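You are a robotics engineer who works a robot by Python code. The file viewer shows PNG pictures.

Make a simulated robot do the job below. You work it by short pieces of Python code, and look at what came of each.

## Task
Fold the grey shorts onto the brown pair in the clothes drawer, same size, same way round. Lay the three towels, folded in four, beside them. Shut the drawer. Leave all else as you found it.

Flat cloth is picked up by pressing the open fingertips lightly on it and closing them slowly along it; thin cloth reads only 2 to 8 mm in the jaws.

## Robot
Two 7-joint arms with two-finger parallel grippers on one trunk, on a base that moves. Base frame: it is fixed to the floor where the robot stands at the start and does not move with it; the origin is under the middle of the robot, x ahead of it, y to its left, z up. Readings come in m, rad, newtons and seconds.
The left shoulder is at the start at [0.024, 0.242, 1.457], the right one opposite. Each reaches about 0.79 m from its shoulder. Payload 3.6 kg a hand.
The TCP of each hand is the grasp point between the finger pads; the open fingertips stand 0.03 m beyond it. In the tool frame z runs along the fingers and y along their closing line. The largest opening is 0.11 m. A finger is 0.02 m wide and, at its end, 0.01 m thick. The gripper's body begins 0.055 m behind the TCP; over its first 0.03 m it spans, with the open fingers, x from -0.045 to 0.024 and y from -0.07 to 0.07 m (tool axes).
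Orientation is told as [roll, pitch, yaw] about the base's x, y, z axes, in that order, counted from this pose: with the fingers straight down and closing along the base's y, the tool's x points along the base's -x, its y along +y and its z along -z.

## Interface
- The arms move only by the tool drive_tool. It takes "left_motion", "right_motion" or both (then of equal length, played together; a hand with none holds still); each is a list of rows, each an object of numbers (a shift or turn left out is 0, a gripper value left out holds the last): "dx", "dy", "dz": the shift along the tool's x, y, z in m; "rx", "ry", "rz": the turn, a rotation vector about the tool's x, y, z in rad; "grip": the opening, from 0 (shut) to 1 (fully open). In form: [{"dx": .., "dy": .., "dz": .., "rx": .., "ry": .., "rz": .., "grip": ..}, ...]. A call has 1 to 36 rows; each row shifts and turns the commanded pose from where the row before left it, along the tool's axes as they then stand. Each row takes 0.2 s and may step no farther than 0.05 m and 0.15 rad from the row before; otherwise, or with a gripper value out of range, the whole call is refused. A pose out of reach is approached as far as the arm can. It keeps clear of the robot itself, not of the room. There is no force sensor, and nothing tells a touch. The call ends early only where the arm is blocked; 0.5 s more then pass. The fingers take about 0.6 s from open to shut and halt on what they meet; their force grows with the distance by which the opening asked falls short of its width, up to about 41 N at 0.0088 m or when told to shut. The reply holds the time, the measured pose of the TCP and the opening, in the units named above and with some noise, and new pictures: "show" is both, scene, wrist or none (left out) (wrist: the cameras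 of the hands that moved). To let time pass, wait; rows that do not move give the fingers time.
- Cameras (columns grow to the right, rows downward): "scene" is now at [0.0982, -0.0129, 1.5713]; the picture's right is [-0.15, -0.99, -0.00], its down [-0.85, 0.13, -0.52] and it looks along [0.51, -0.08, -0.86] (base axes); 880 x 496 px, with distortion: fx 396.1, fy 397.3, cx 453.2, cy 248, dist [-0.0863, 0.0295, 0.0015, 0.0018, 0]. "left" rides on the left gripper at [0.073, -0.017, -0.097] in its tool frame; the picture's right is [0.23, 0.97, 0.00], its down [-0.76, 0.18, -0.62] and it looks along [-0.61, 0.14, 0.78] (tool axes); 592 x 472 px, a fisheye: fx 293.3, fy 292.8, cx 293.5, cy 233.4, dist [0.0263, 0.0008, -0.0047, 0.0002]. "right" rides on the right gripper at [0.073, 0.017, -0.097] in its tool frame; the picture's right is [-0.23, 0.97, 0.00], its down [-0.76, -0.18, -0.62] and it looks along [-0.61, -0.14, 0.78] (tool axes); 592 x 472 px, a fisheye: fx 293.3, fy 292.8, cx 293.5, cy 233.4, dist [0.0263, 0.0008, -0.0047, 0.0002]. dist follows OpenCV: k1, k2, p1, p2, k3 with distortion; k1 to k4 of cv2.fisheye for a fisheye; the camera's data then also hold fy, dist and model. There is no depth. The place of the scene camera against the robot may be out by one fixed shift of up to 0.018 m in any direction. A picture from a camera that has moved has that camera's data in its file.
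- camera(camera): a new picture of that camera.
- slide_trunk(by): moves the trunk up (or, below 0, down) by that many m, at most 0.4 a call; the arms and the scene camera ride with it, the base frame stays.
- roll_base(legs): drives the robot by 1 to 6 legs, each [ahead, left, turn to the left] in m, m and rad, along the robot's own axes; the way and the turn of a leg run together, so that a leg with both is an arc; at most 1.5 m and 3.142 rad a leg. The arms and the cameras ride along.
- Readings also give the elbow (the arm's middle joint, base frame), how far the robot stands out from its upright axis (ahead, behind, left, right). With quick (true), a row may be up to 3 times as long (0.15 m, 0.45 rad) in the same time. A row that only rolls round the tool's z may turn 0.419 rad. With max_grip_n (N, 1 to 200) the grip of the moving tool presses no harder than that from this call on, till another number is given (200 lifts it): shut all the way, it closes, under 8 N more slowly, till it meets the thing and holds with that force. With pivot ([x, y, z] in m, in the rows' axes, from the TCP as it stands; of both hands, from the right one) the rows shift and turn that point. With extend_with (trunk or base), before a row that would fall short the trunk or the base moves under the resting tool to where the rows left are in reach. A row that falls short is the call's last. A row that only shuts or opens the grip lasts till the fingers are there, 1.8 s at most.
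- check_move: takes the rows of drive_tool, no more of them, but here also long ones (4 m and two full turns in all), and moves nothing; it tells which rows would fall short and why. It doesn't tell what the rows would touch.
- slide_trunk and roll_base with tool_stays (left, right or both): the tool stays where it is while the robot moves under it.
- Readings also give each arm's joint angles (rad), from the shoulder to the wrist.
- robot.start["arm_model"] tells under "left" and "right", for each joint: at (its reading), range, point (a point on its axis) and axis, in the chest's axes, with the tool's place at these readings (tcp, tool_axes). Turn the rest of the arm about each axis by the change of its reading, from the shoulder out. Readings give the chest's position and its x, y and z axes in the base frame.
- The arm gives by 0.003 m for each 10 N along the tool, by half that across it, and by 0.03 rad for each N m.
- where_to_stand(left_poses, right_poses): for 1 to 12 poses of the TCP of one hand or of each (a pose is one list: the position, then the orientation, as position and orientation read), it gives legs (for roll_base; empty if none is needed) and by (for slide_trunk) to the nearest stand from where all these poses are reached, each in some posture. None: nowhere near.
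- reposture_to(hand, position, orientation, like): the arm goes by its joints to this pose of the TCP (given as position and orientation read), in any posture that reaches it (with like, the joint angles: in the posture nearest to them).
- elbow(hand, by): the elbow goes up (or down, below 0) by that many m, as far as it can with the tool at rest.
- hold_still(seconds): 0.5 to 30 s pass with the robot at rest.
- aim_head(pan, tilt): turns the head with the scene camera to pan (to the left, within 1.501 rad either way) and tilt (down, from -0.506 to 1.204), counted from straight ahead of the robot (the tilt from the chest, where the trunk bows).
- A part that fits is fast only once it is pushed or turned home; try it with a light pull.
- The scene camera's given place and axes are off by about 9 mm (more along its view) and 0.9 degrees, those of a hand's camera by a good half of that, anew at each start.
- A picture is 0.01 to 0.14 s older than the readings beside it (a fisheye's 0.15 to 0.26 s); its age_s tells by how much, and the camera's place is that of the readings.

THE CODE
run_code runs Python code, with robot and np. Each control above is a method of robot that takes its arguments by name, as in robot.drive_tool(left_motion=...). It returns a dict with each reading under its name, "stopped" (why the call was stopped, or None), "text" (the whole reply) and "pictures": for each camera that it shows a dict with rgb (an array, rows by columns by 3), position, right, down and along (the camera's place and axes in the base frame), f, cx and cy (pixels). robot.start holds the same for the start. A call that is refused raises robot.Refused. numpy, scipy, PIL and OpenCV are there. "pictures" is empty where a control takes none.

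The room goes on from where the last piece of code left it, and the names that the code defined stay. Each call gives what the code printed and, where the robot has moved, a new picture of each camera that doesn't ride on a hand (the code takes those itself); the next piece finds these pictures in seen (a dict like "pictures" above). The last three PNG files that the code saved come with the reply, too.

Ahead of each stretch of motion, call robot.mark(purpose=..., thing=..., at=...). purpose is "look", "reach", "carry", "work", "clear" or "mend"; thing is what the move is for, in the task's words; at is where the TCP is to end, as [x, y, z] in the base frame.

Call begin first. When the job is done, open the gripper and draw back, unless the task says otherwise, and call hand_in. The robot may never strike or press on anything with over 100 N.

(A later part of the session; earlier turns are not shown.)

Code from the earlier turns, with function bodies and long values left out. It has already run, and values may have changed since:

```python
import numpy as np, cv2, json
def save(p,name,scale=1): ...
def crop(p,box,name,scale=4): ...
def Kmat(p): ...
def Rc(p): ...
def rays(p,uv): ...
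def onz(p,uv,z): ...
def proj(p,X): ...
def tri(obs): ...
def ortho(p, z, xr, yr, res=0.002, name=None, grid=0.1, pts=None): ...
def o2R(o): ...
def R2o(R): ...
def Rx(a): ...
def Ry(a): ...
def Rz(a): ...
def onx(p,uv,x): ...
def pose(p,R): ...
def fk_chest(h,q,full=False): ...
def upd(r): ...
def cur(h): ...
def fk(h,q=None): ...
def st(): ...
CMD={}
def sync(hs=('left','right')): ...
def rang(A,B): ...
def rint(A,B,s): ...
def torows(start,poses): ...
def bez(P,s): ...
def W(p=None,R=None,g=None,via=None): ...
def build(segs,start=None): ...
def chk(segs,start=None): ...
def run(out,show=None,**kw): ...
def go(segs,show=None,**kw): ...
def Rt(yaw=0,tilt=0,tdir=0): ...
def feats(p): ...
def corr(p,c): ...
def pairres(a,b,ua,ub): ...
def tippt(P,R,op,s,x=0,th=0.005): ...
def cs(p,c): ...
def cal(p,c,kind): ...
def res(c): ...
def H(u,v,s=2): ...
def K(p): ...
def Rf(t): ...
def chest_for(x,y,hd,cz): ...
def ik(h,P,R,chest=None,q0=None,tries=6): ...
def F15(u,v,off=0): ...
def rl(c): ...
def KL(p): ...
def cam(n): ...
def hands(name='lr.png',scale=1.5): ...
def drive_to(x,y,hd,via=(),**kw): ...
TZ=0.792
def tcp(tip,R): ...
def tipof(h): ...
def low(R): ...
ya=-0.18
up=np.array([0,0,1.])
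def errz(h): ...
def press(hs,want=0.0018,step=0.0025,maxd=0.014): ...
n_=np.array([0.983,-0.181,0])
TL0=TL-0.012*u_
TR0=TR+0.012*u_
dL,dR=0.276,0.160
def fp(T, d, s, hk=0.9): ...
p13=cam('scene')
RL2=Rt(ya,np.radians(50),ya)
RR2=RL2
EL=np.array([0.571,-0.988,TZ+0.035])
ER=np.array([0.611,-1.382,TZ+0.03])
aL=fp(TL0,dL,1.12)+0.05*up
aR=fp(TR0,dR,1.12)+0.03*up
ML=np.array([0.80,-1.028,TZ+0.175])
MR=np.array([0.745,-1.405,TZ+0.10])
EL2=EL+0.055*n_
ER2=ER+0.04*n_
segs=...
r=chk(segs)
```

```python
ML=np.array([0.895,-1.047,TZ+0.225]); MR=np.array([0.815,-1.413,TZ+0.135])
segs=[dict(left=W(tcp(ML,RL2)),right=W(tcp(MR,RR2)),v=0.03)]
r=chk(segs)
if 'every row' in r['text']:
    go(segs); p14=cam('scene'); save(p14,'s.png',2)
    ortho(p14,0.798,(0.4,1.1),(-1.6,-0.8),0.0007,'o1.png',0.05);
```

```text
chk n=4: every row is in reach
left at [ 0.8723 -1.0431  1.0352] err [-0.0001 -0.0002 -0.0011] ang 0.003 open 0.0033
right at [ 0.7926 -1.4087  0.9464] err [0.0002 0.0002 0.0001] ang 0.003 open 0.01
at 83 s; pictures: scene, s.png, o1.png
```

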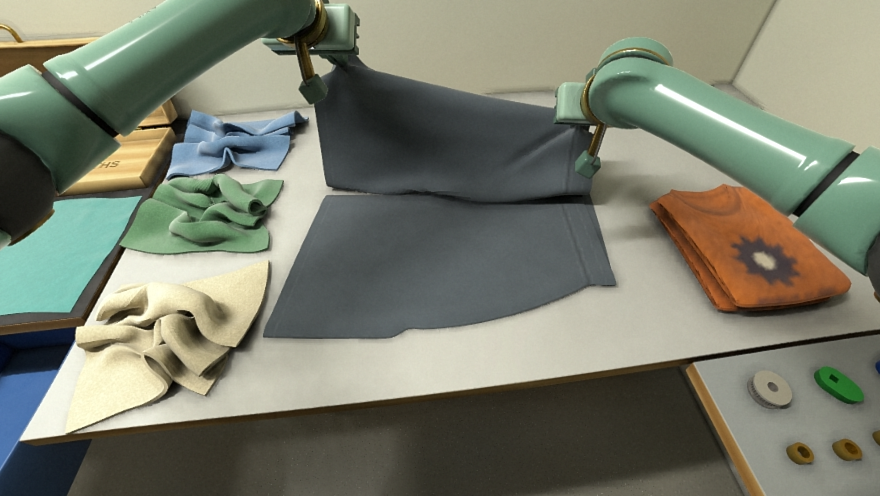

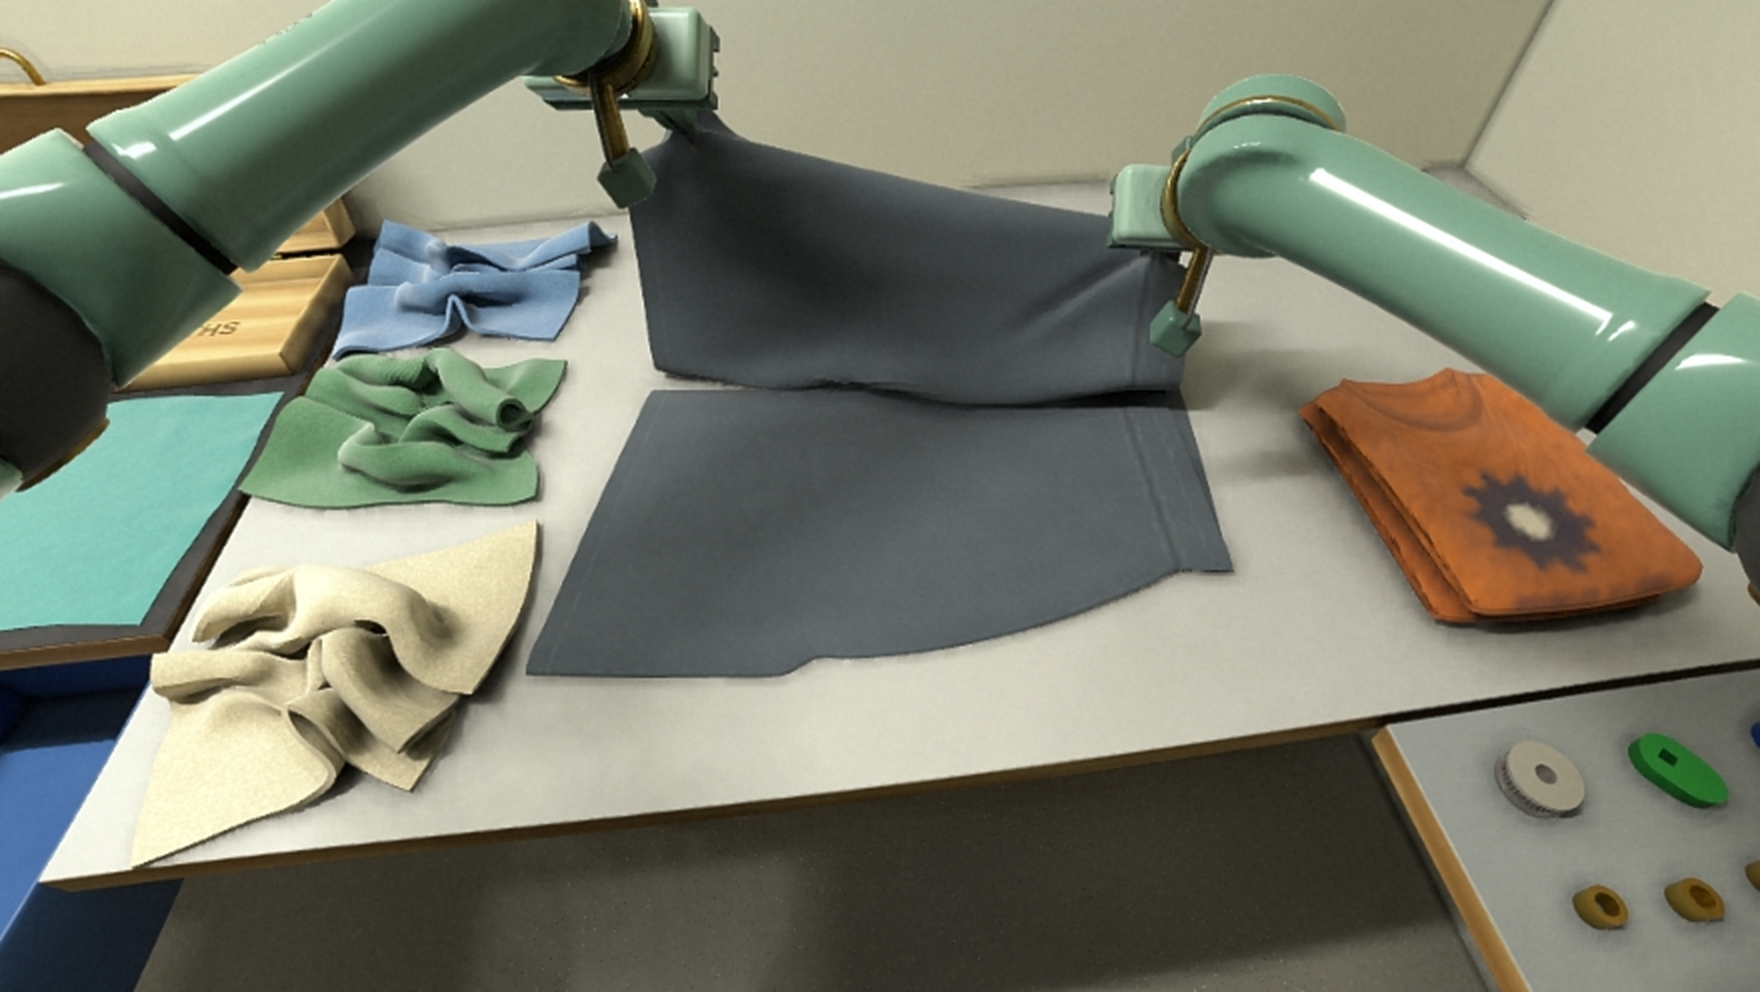

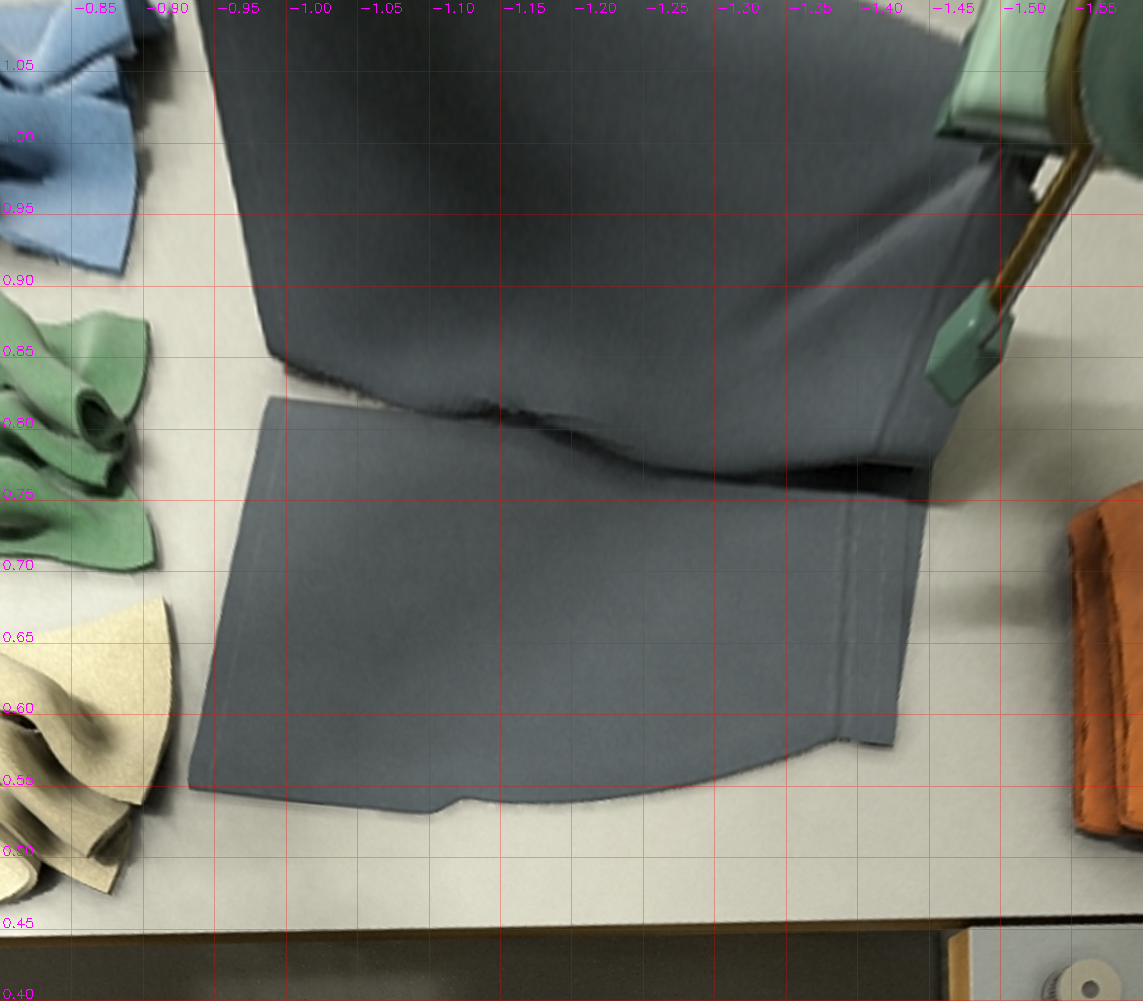

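```python
ML=np.array([0.94,-1.055,TZ+0.22]); MR=np.array([0.86,-1.421,TZ+0.132])
segs=[dict(left=W(tcp(ML,RL2)),right=W(tcp(MR,RR2)),v=0.02)]
r=chk(segs)
if 'every row' in r['text']:
    go(segs); p14=cam('scene'); save(p14,'s.png',2)
    ortho(p14,0.798,(0.4,1.1),(-1.6,-0.8),0.0007,'o1.png',0.05);
```

```text
chk n=3: every row is in reach
left at [ 0.9173 -1.0508  1.0307] err [-0.0001  0.0001 -0.0006] ang 0.003 open 0.0033
right at [ 0.8382 -1.4167  0.9434] err [0.0008 0.0002 0.0001] ang 0.003 open 0.01
at 86 s; pictures: scene, s.png, o1.png
```

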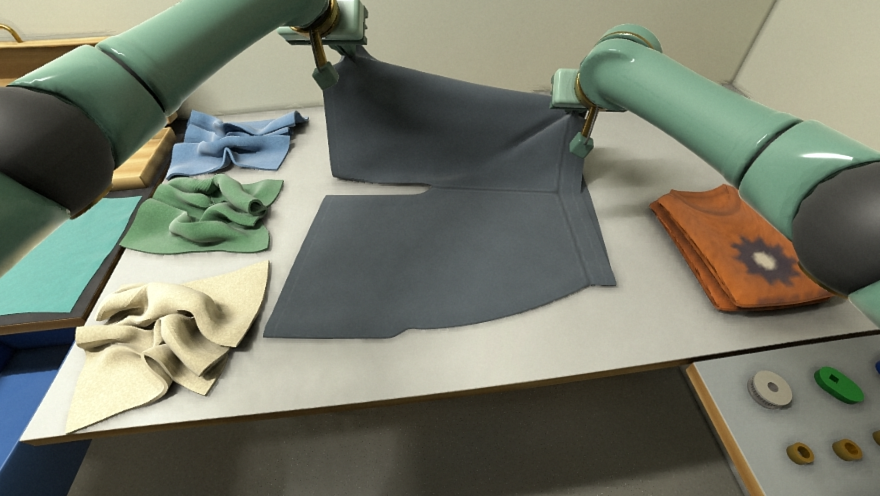

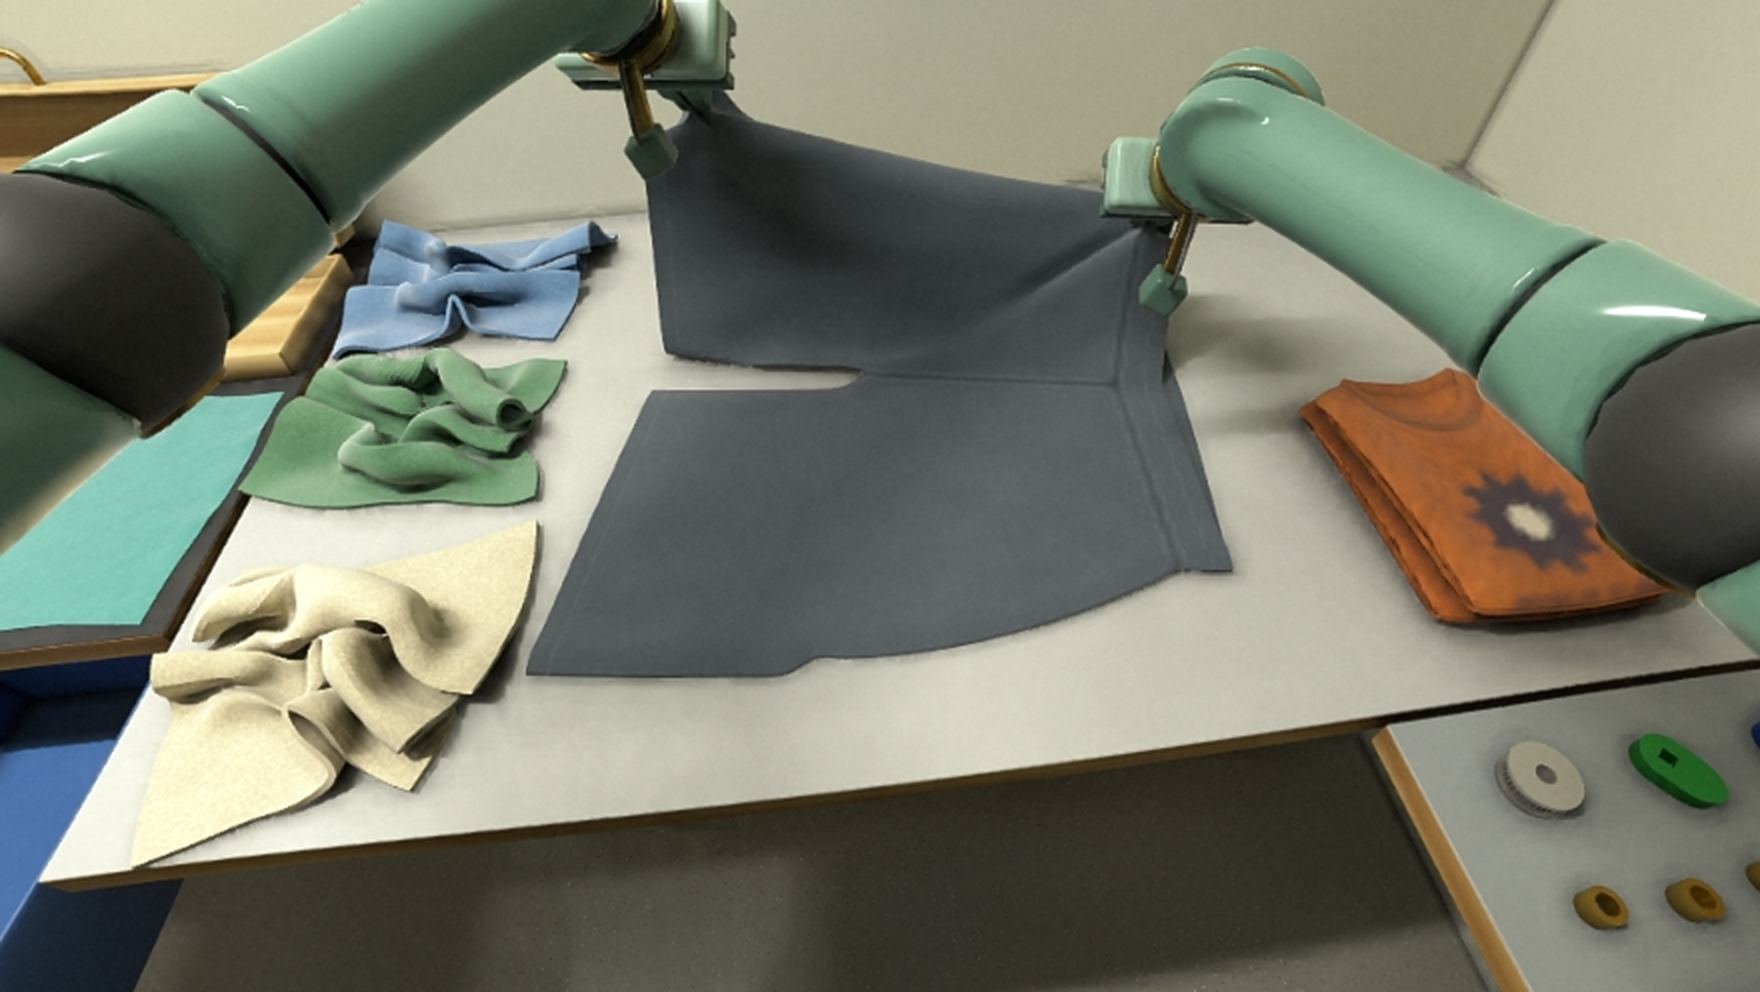

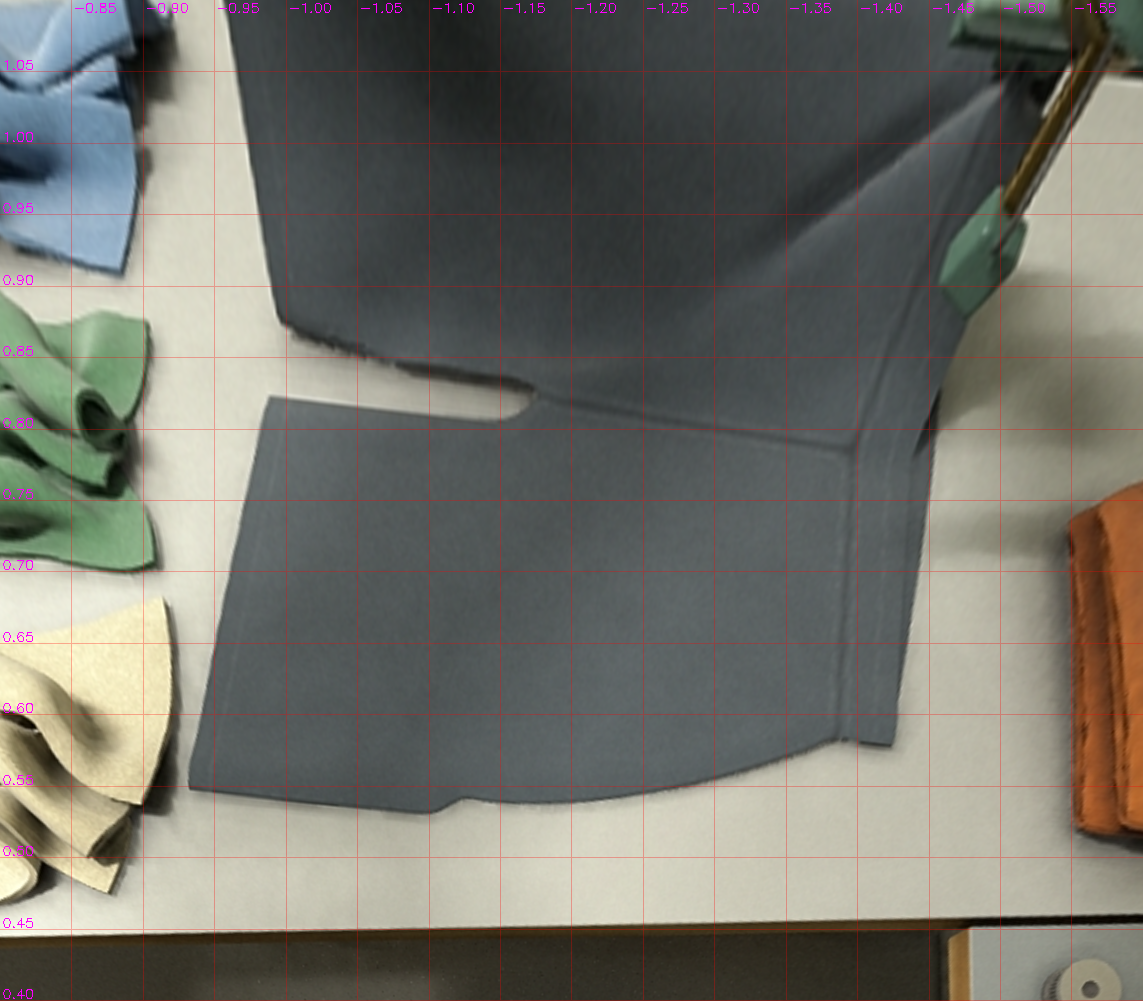

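```python
robot.mark(purpose="work",thing="grey shorts, far leg over near leg",at=tcp(EL2,RL2).tolist())
AL=np.array([0.835,-1.036,TZ+0.205]); AR=np.array([0.775,-1.408,TZ+0.12])
segs=[dict(left=W(tcp(AL,RL2)),right=W(tcp(AR,RR2)),v=0.03),dict(left=W(tcp(EL2+0.012*n_+0.012*up,RL2)),right=W(tcp(ER2+0.008*n_+0.008*up,RR2)),v=0.03)]
go(segs); p14=cam('scene'); save(p14,'s.png',2); hands()
ortho(p14,0.805,(0.4,1.1),(-1.6,-0.8),0.0007,'o1.png',0.05);
```

```text
left at [ 0.6134 -0.9964  0.8582] err [-0.0009 -0.0004 -0.0001] ang 0.006 open 0.0033
right at [ 0.6356 -1.3852  0.8496] err [0.     0.0014 0.0003] ang 0.006 open 0.01
at 89 s; pictures: scene, s.png, lr.png, o1.png
```

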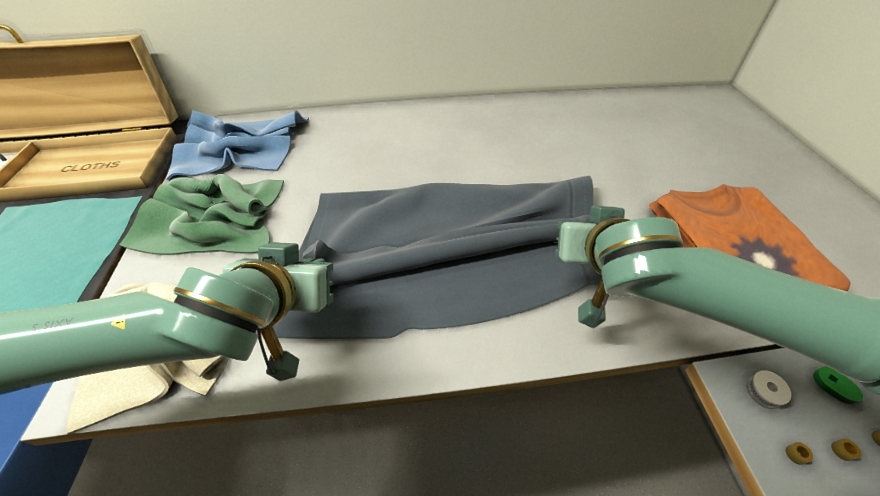

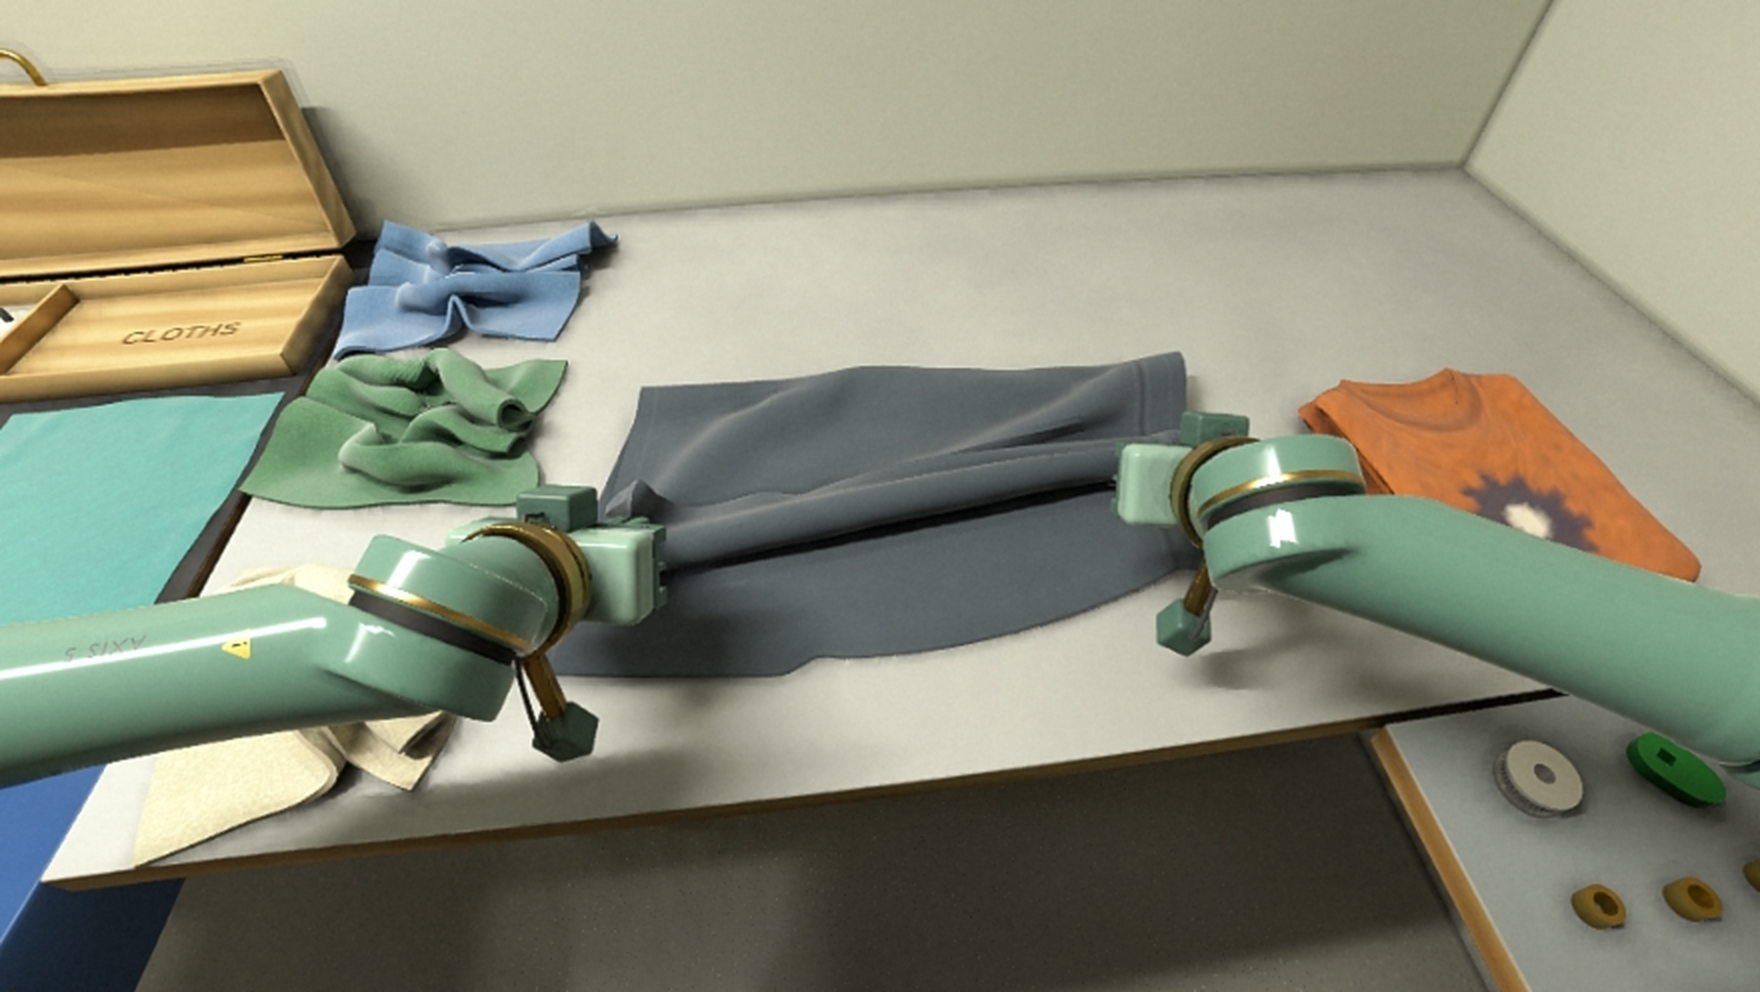

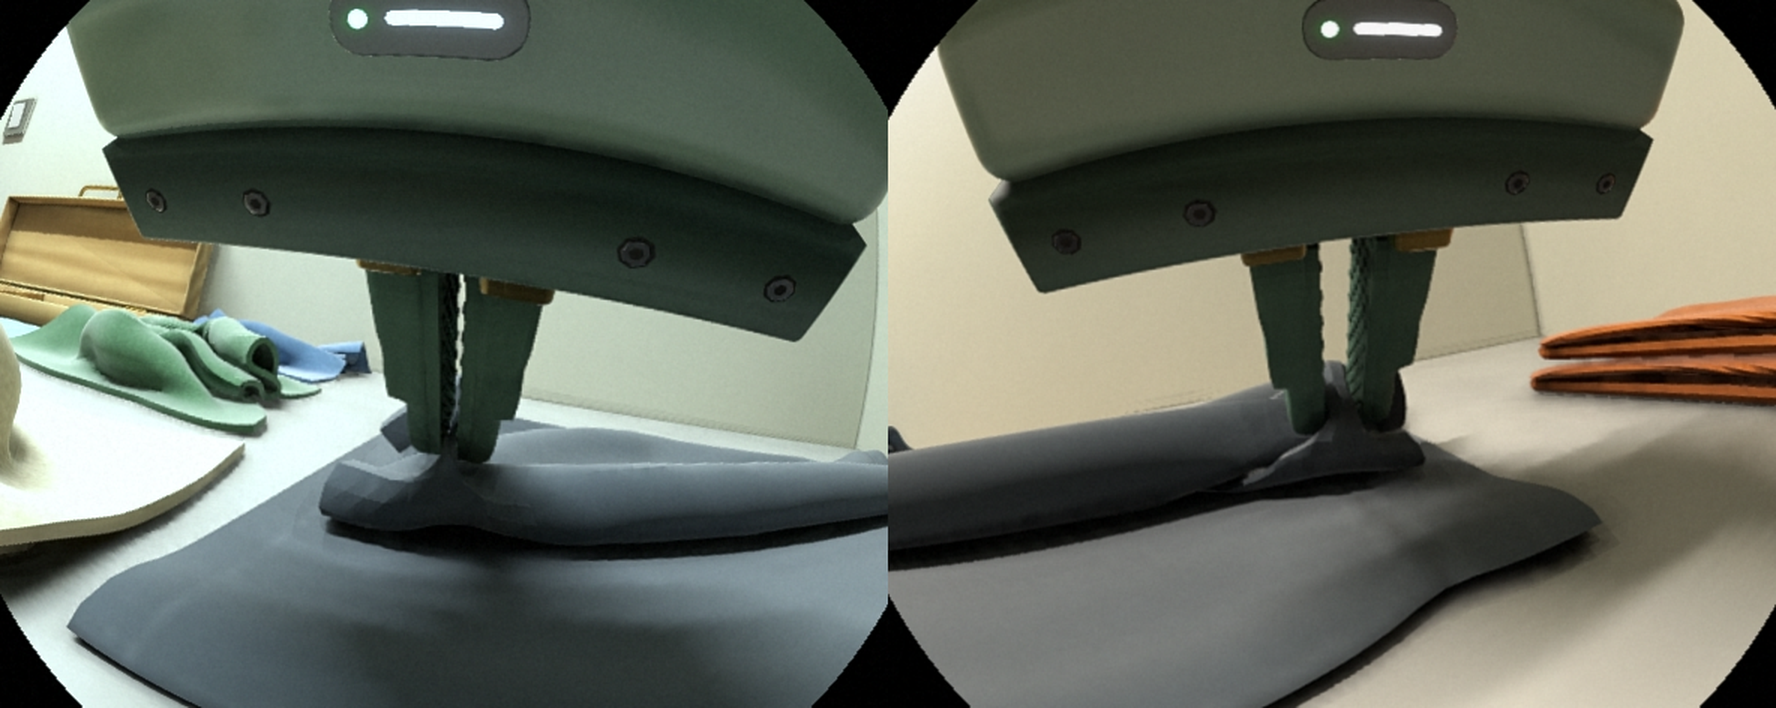

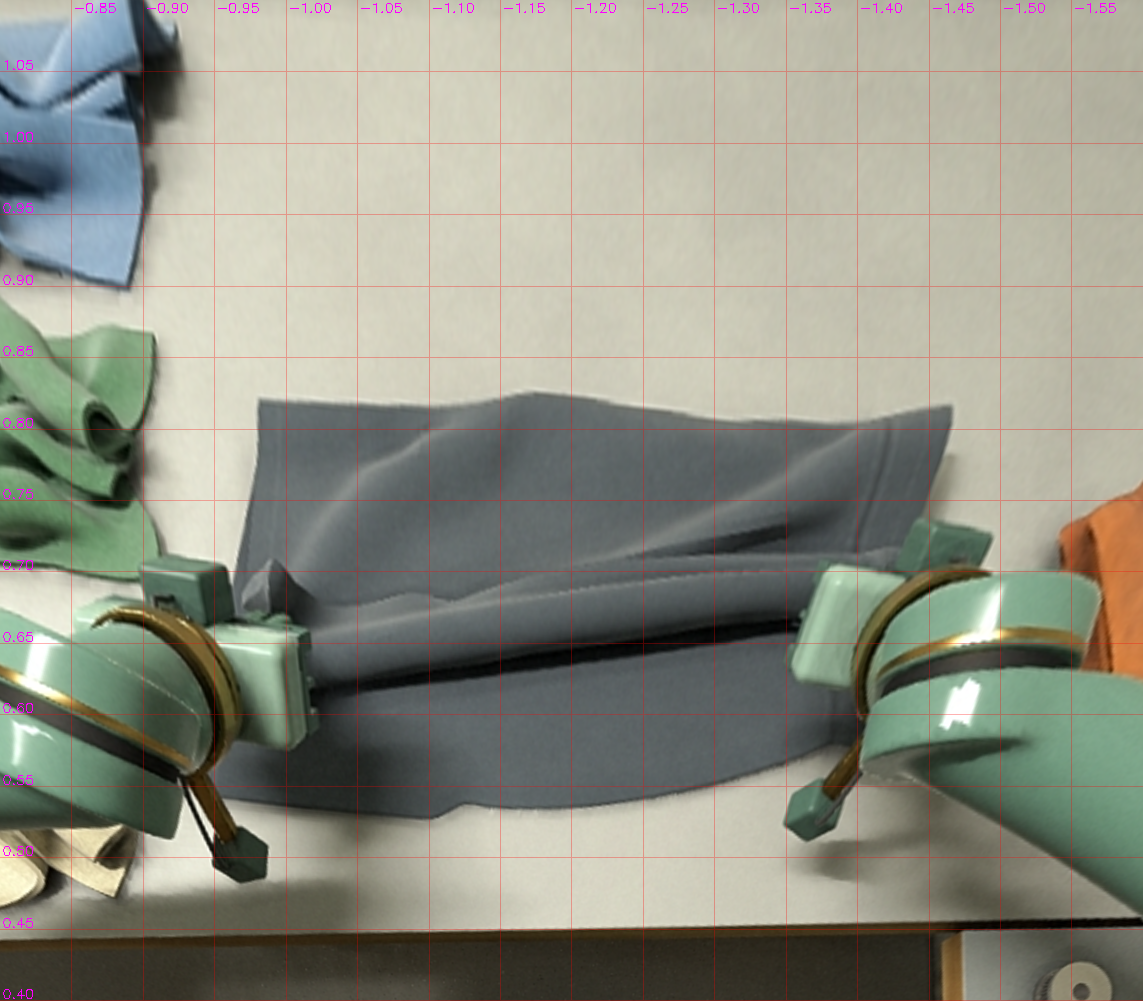

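```python
robot.mark(purpose="clear",thing="grey shorts",at=[0.53,-0.98,0.92])
pL,pR=CMD['left'][0],CMD['right'][0]
segs=[dict(left=W(g=0.35),right=W(g=0.35),n=3),dict(left=W(),right=W(),n=1),
      dict(left=W(pL-0.085*n_+0.075*up,Rt(ya,np.radians(30),ya),via=[pL-0.06*n_+0.01*up]),right=W(pR-0.085*n_+0.075*up,Rt(ya,np.radians(30),ya),via=[pR-0.06*n_+0.01*up]),v=0.025)]
r=chk(segs)
if 'every row' in r['text']:
    go(segs); p14=cam('scene'); save(p14,'s.png',2); hands()
    ortho(p14,0.805,(0.4,1.1),(-1.6,-0.8),0.0007,'o1.png',0.05);
```

```text
chk n=9: left hand would fall short: row 9 (row 9: joint 4 at its end (1 is at the shoulder); short by 0.022 m and 0.052 rad; the last pose is in reach with the trunk moved by 0.05 m; with extend_with the robot looks for a place from which the rows are in reach)
at 89 s; pictures: scene
```

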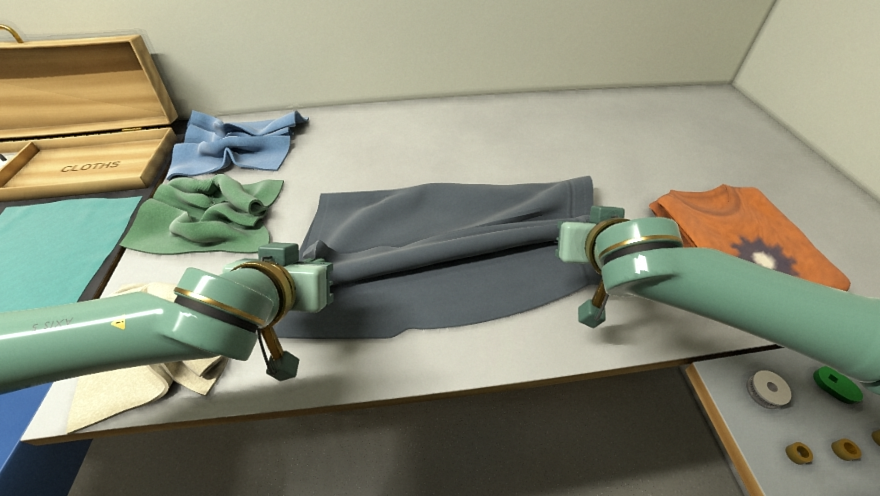

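```python
segs=[dict(left=W(g=0.35),right=W(g=0.35),n=3),dict(left=W(),right=W(),n=1),
      dict(left=W(pL-0.065*n_+0.05*up,Rt(ya,np.radians(20),ya),via=[pL-0.05*n_+0.01*up]),right=W(pR-0.075*n_+0.05*up,Rt(ya,np.radians(20),ya),via=[pR-0.06*n_+0.01*up]),v=0.025)]
r=chk(segs)
if 'every row' in r['text']:
    go(segs); p14=cam('scene'); save(p14,'s.png',2); hands()
    ortho(p14,0.805,(0.4,1.1),(-1.6,-0.8),0.0007,'o1.png',0.05);
```

```text
chk n=8: every row is in reach
left at [ 0.5503 -0.9844  0.9083] err [-0.0001 -0.0002  0.    ] ang 0.004 open 0.0385
right at [ 0.5622 -1.3725  0.8994] err [0.0004 0.0005 0.0001] ang 0.003 open 0.0385
at 96 s; pictures: scene, s.png, lr.png, o1.png
```

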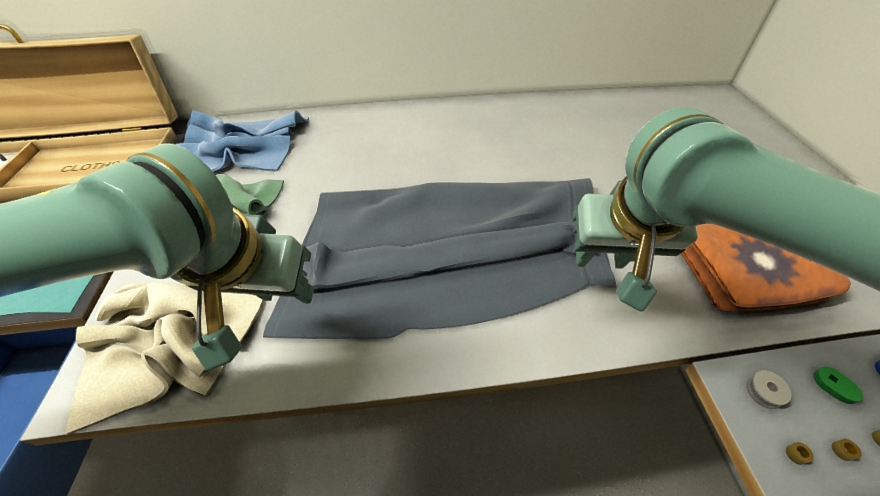

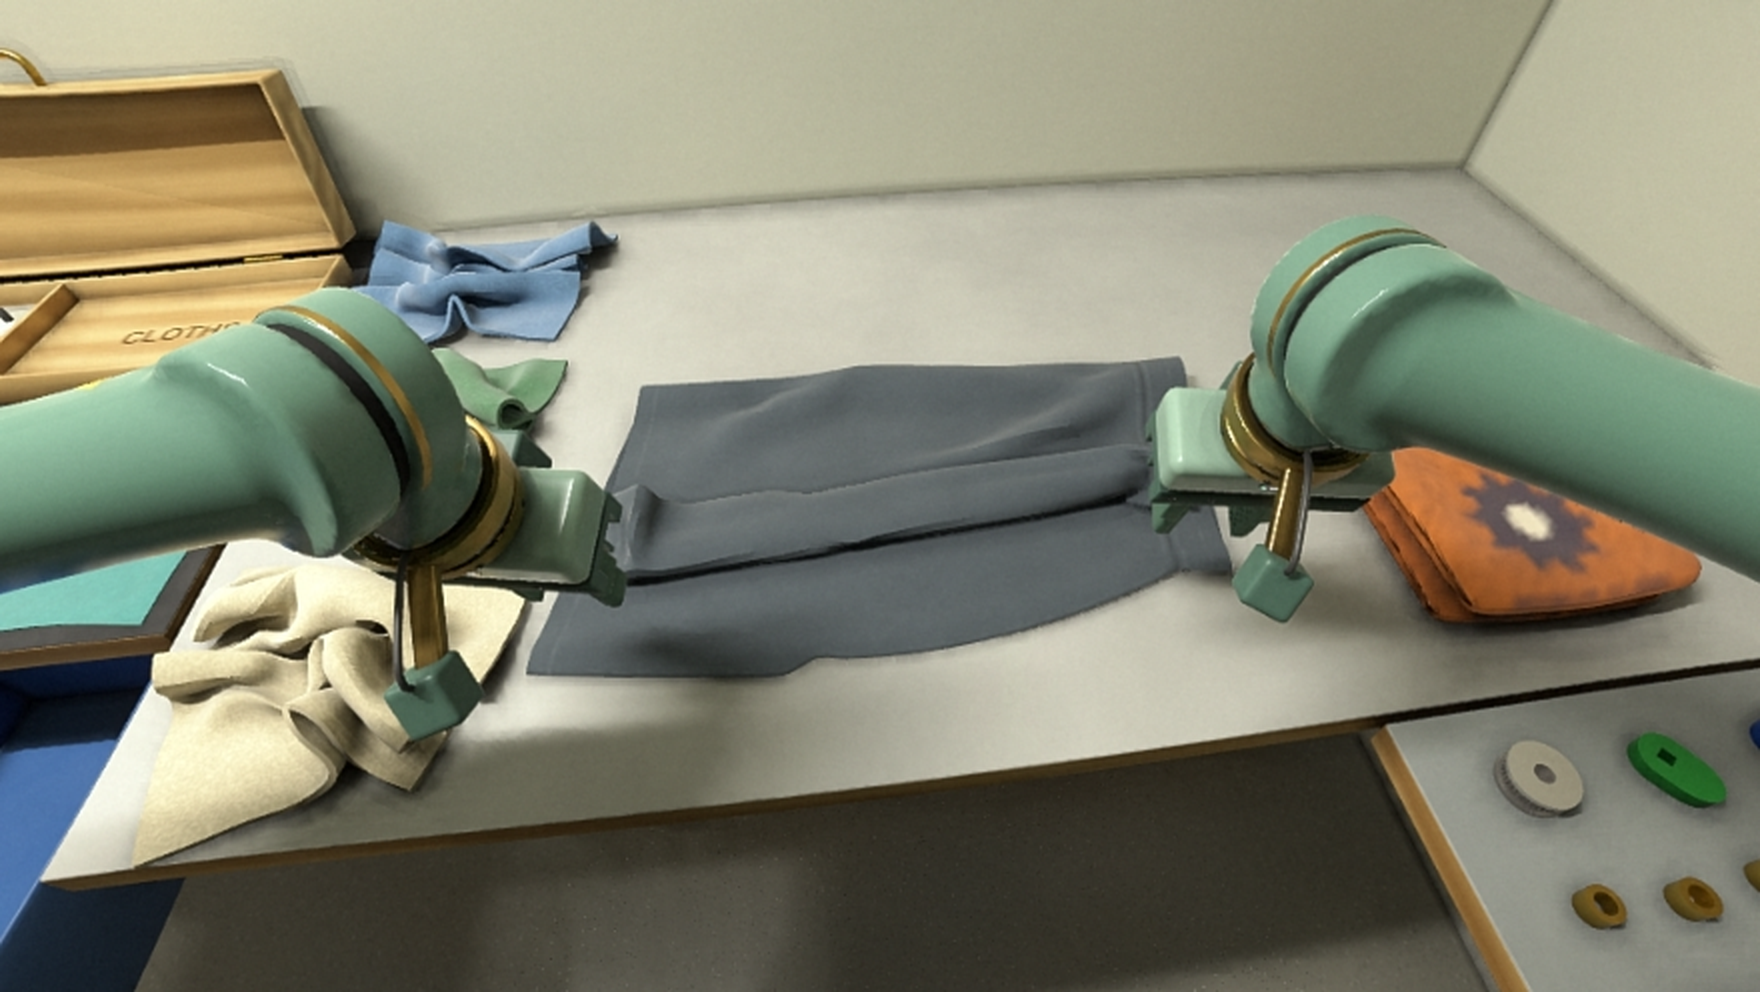

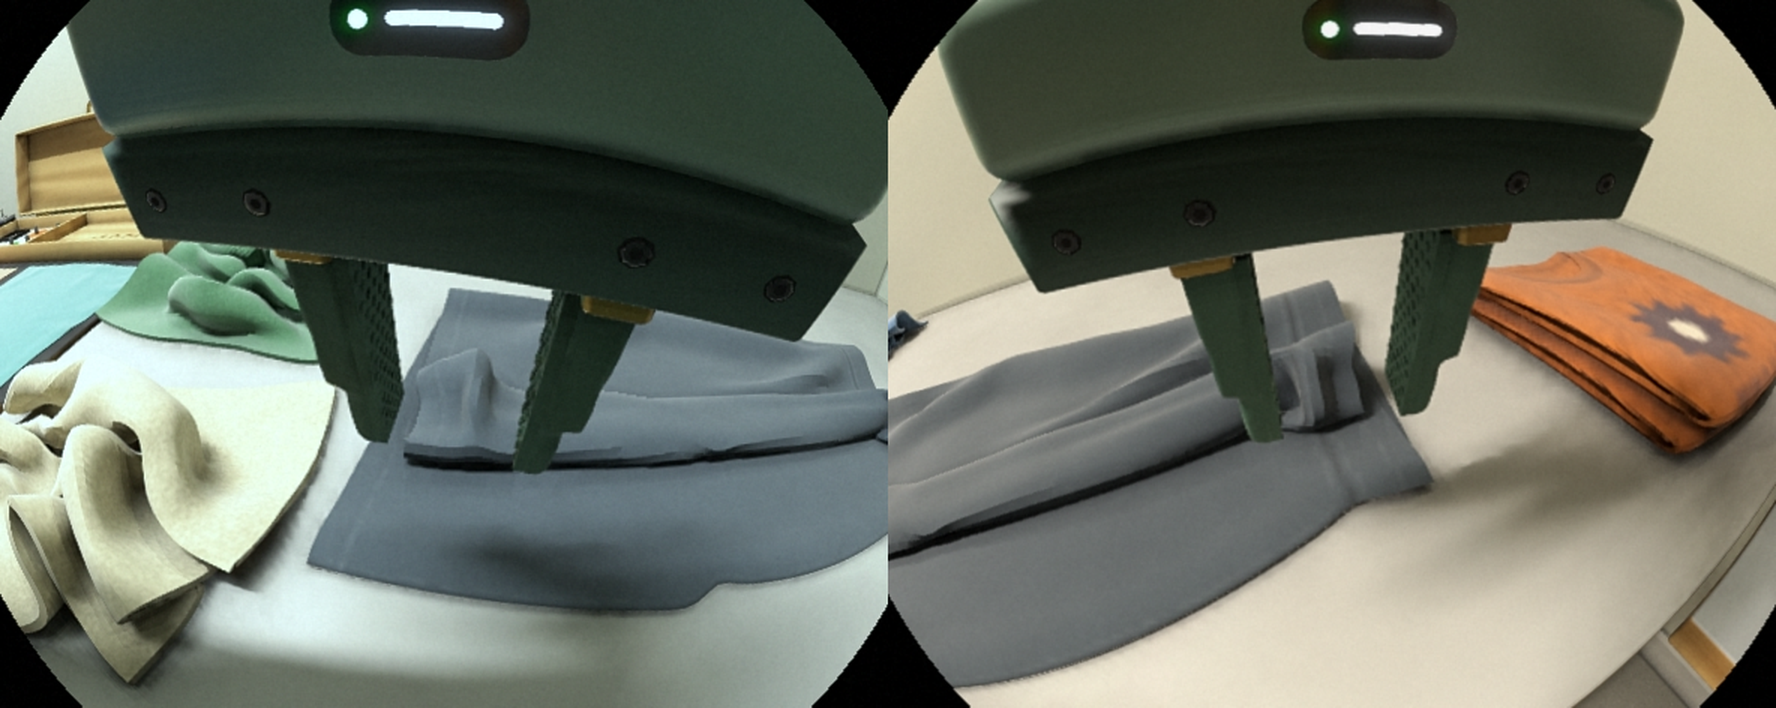

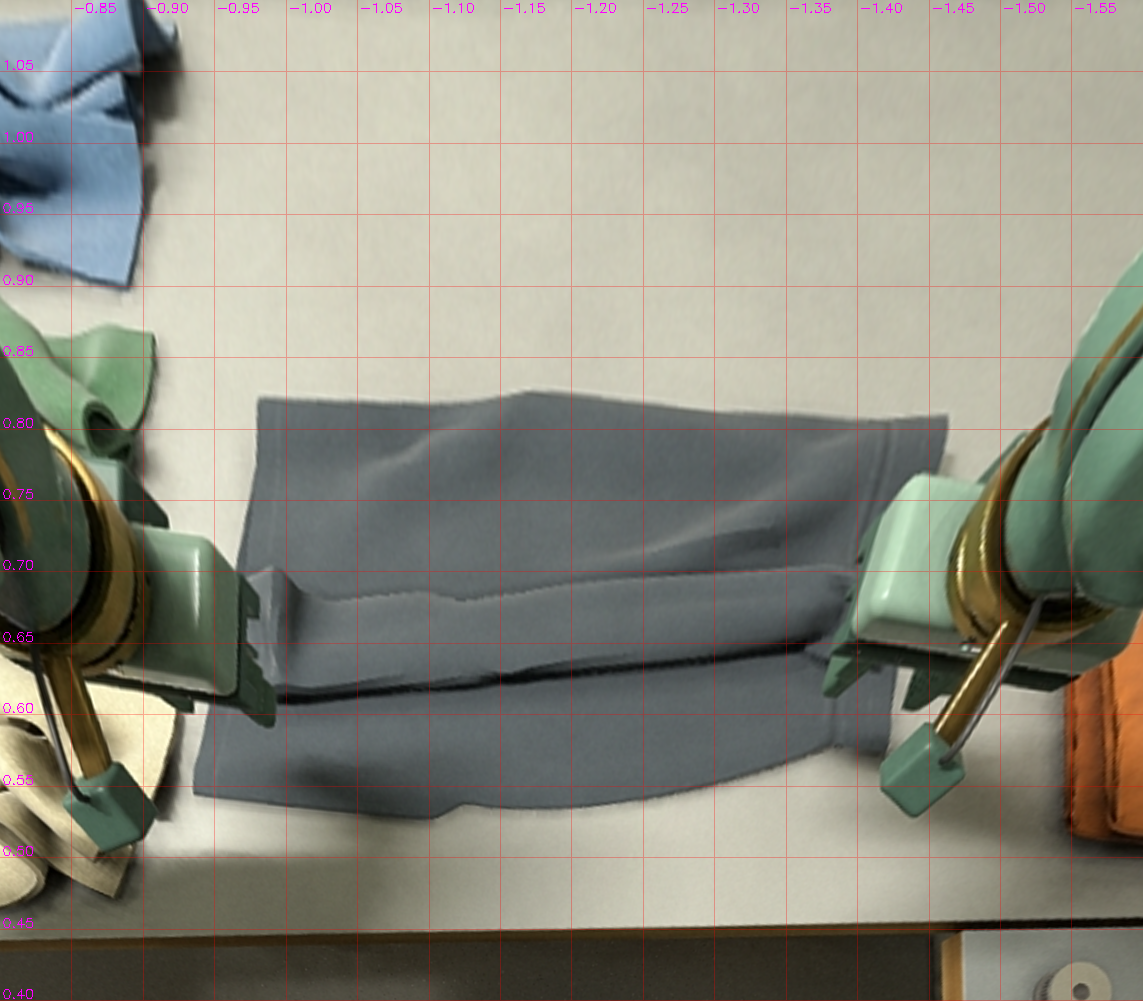

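```python
a,b=hands()
# flap edge from left hand camera and head camera
print(tri([(p14,H(752,492)),(a,F15(700,391))]))
ortho(a,0.812,(0.5,0.85),(-1.5,-0.9),0.0006,'o1.png',0.05);
ortho(p14,0.812,(0.5,0.85),(-1.5,-0.9),0.0006,'o2.png',0.05);
for stn in ((0.16,-1.19,0.0,1.155),(0.13,-1.19,0.0,1.155),(0.18,-1.19,0.0,1.155)):
    o=[]
    for h,T0,T1 in (('left',[0.665,-1.08,0.815],[0.555,-1.08,0.82]),('right',[0.68,-1.30,0.815],[0.58,-1.30,0.82])):
        for T,t in ((T0,-30),(T1,48)):
            R=Rt(0.07,np.radians(t),0.07); e,q=ik(h,tcp(T,R),R,chest_for(*stn),tries=2); o.append('%.3f q4=%.2f'%(e,q[3]))
    print(stn,o)
```

```text
(array([ 0.6067, -1.096 ,  0.8781]), [array([3.1, 7.5]), array([ 4.2, 14.5])])
(0.16, -1.19, 0.0, 1.155) ['0.000 q4=0.93', '0.000 q4=2.39', '0.000 q4=0.74', '0.000 q4=2.38']
(0.13, -1.19, 0.0, 1.155) ['0.000 q4=0.59', '0.000 q4=2.32', '0.004 q4=0.19', '0.000 q4=2.30']
(0.18, -1.19, 0.0, 1.155) ['0.000 q4=1.08', '0.000 q4=2.43', '0.000 q4=0.94', '0.000 q4=2.42']
at 96 s; pictures: lr.png, o1.png, o2.png
```

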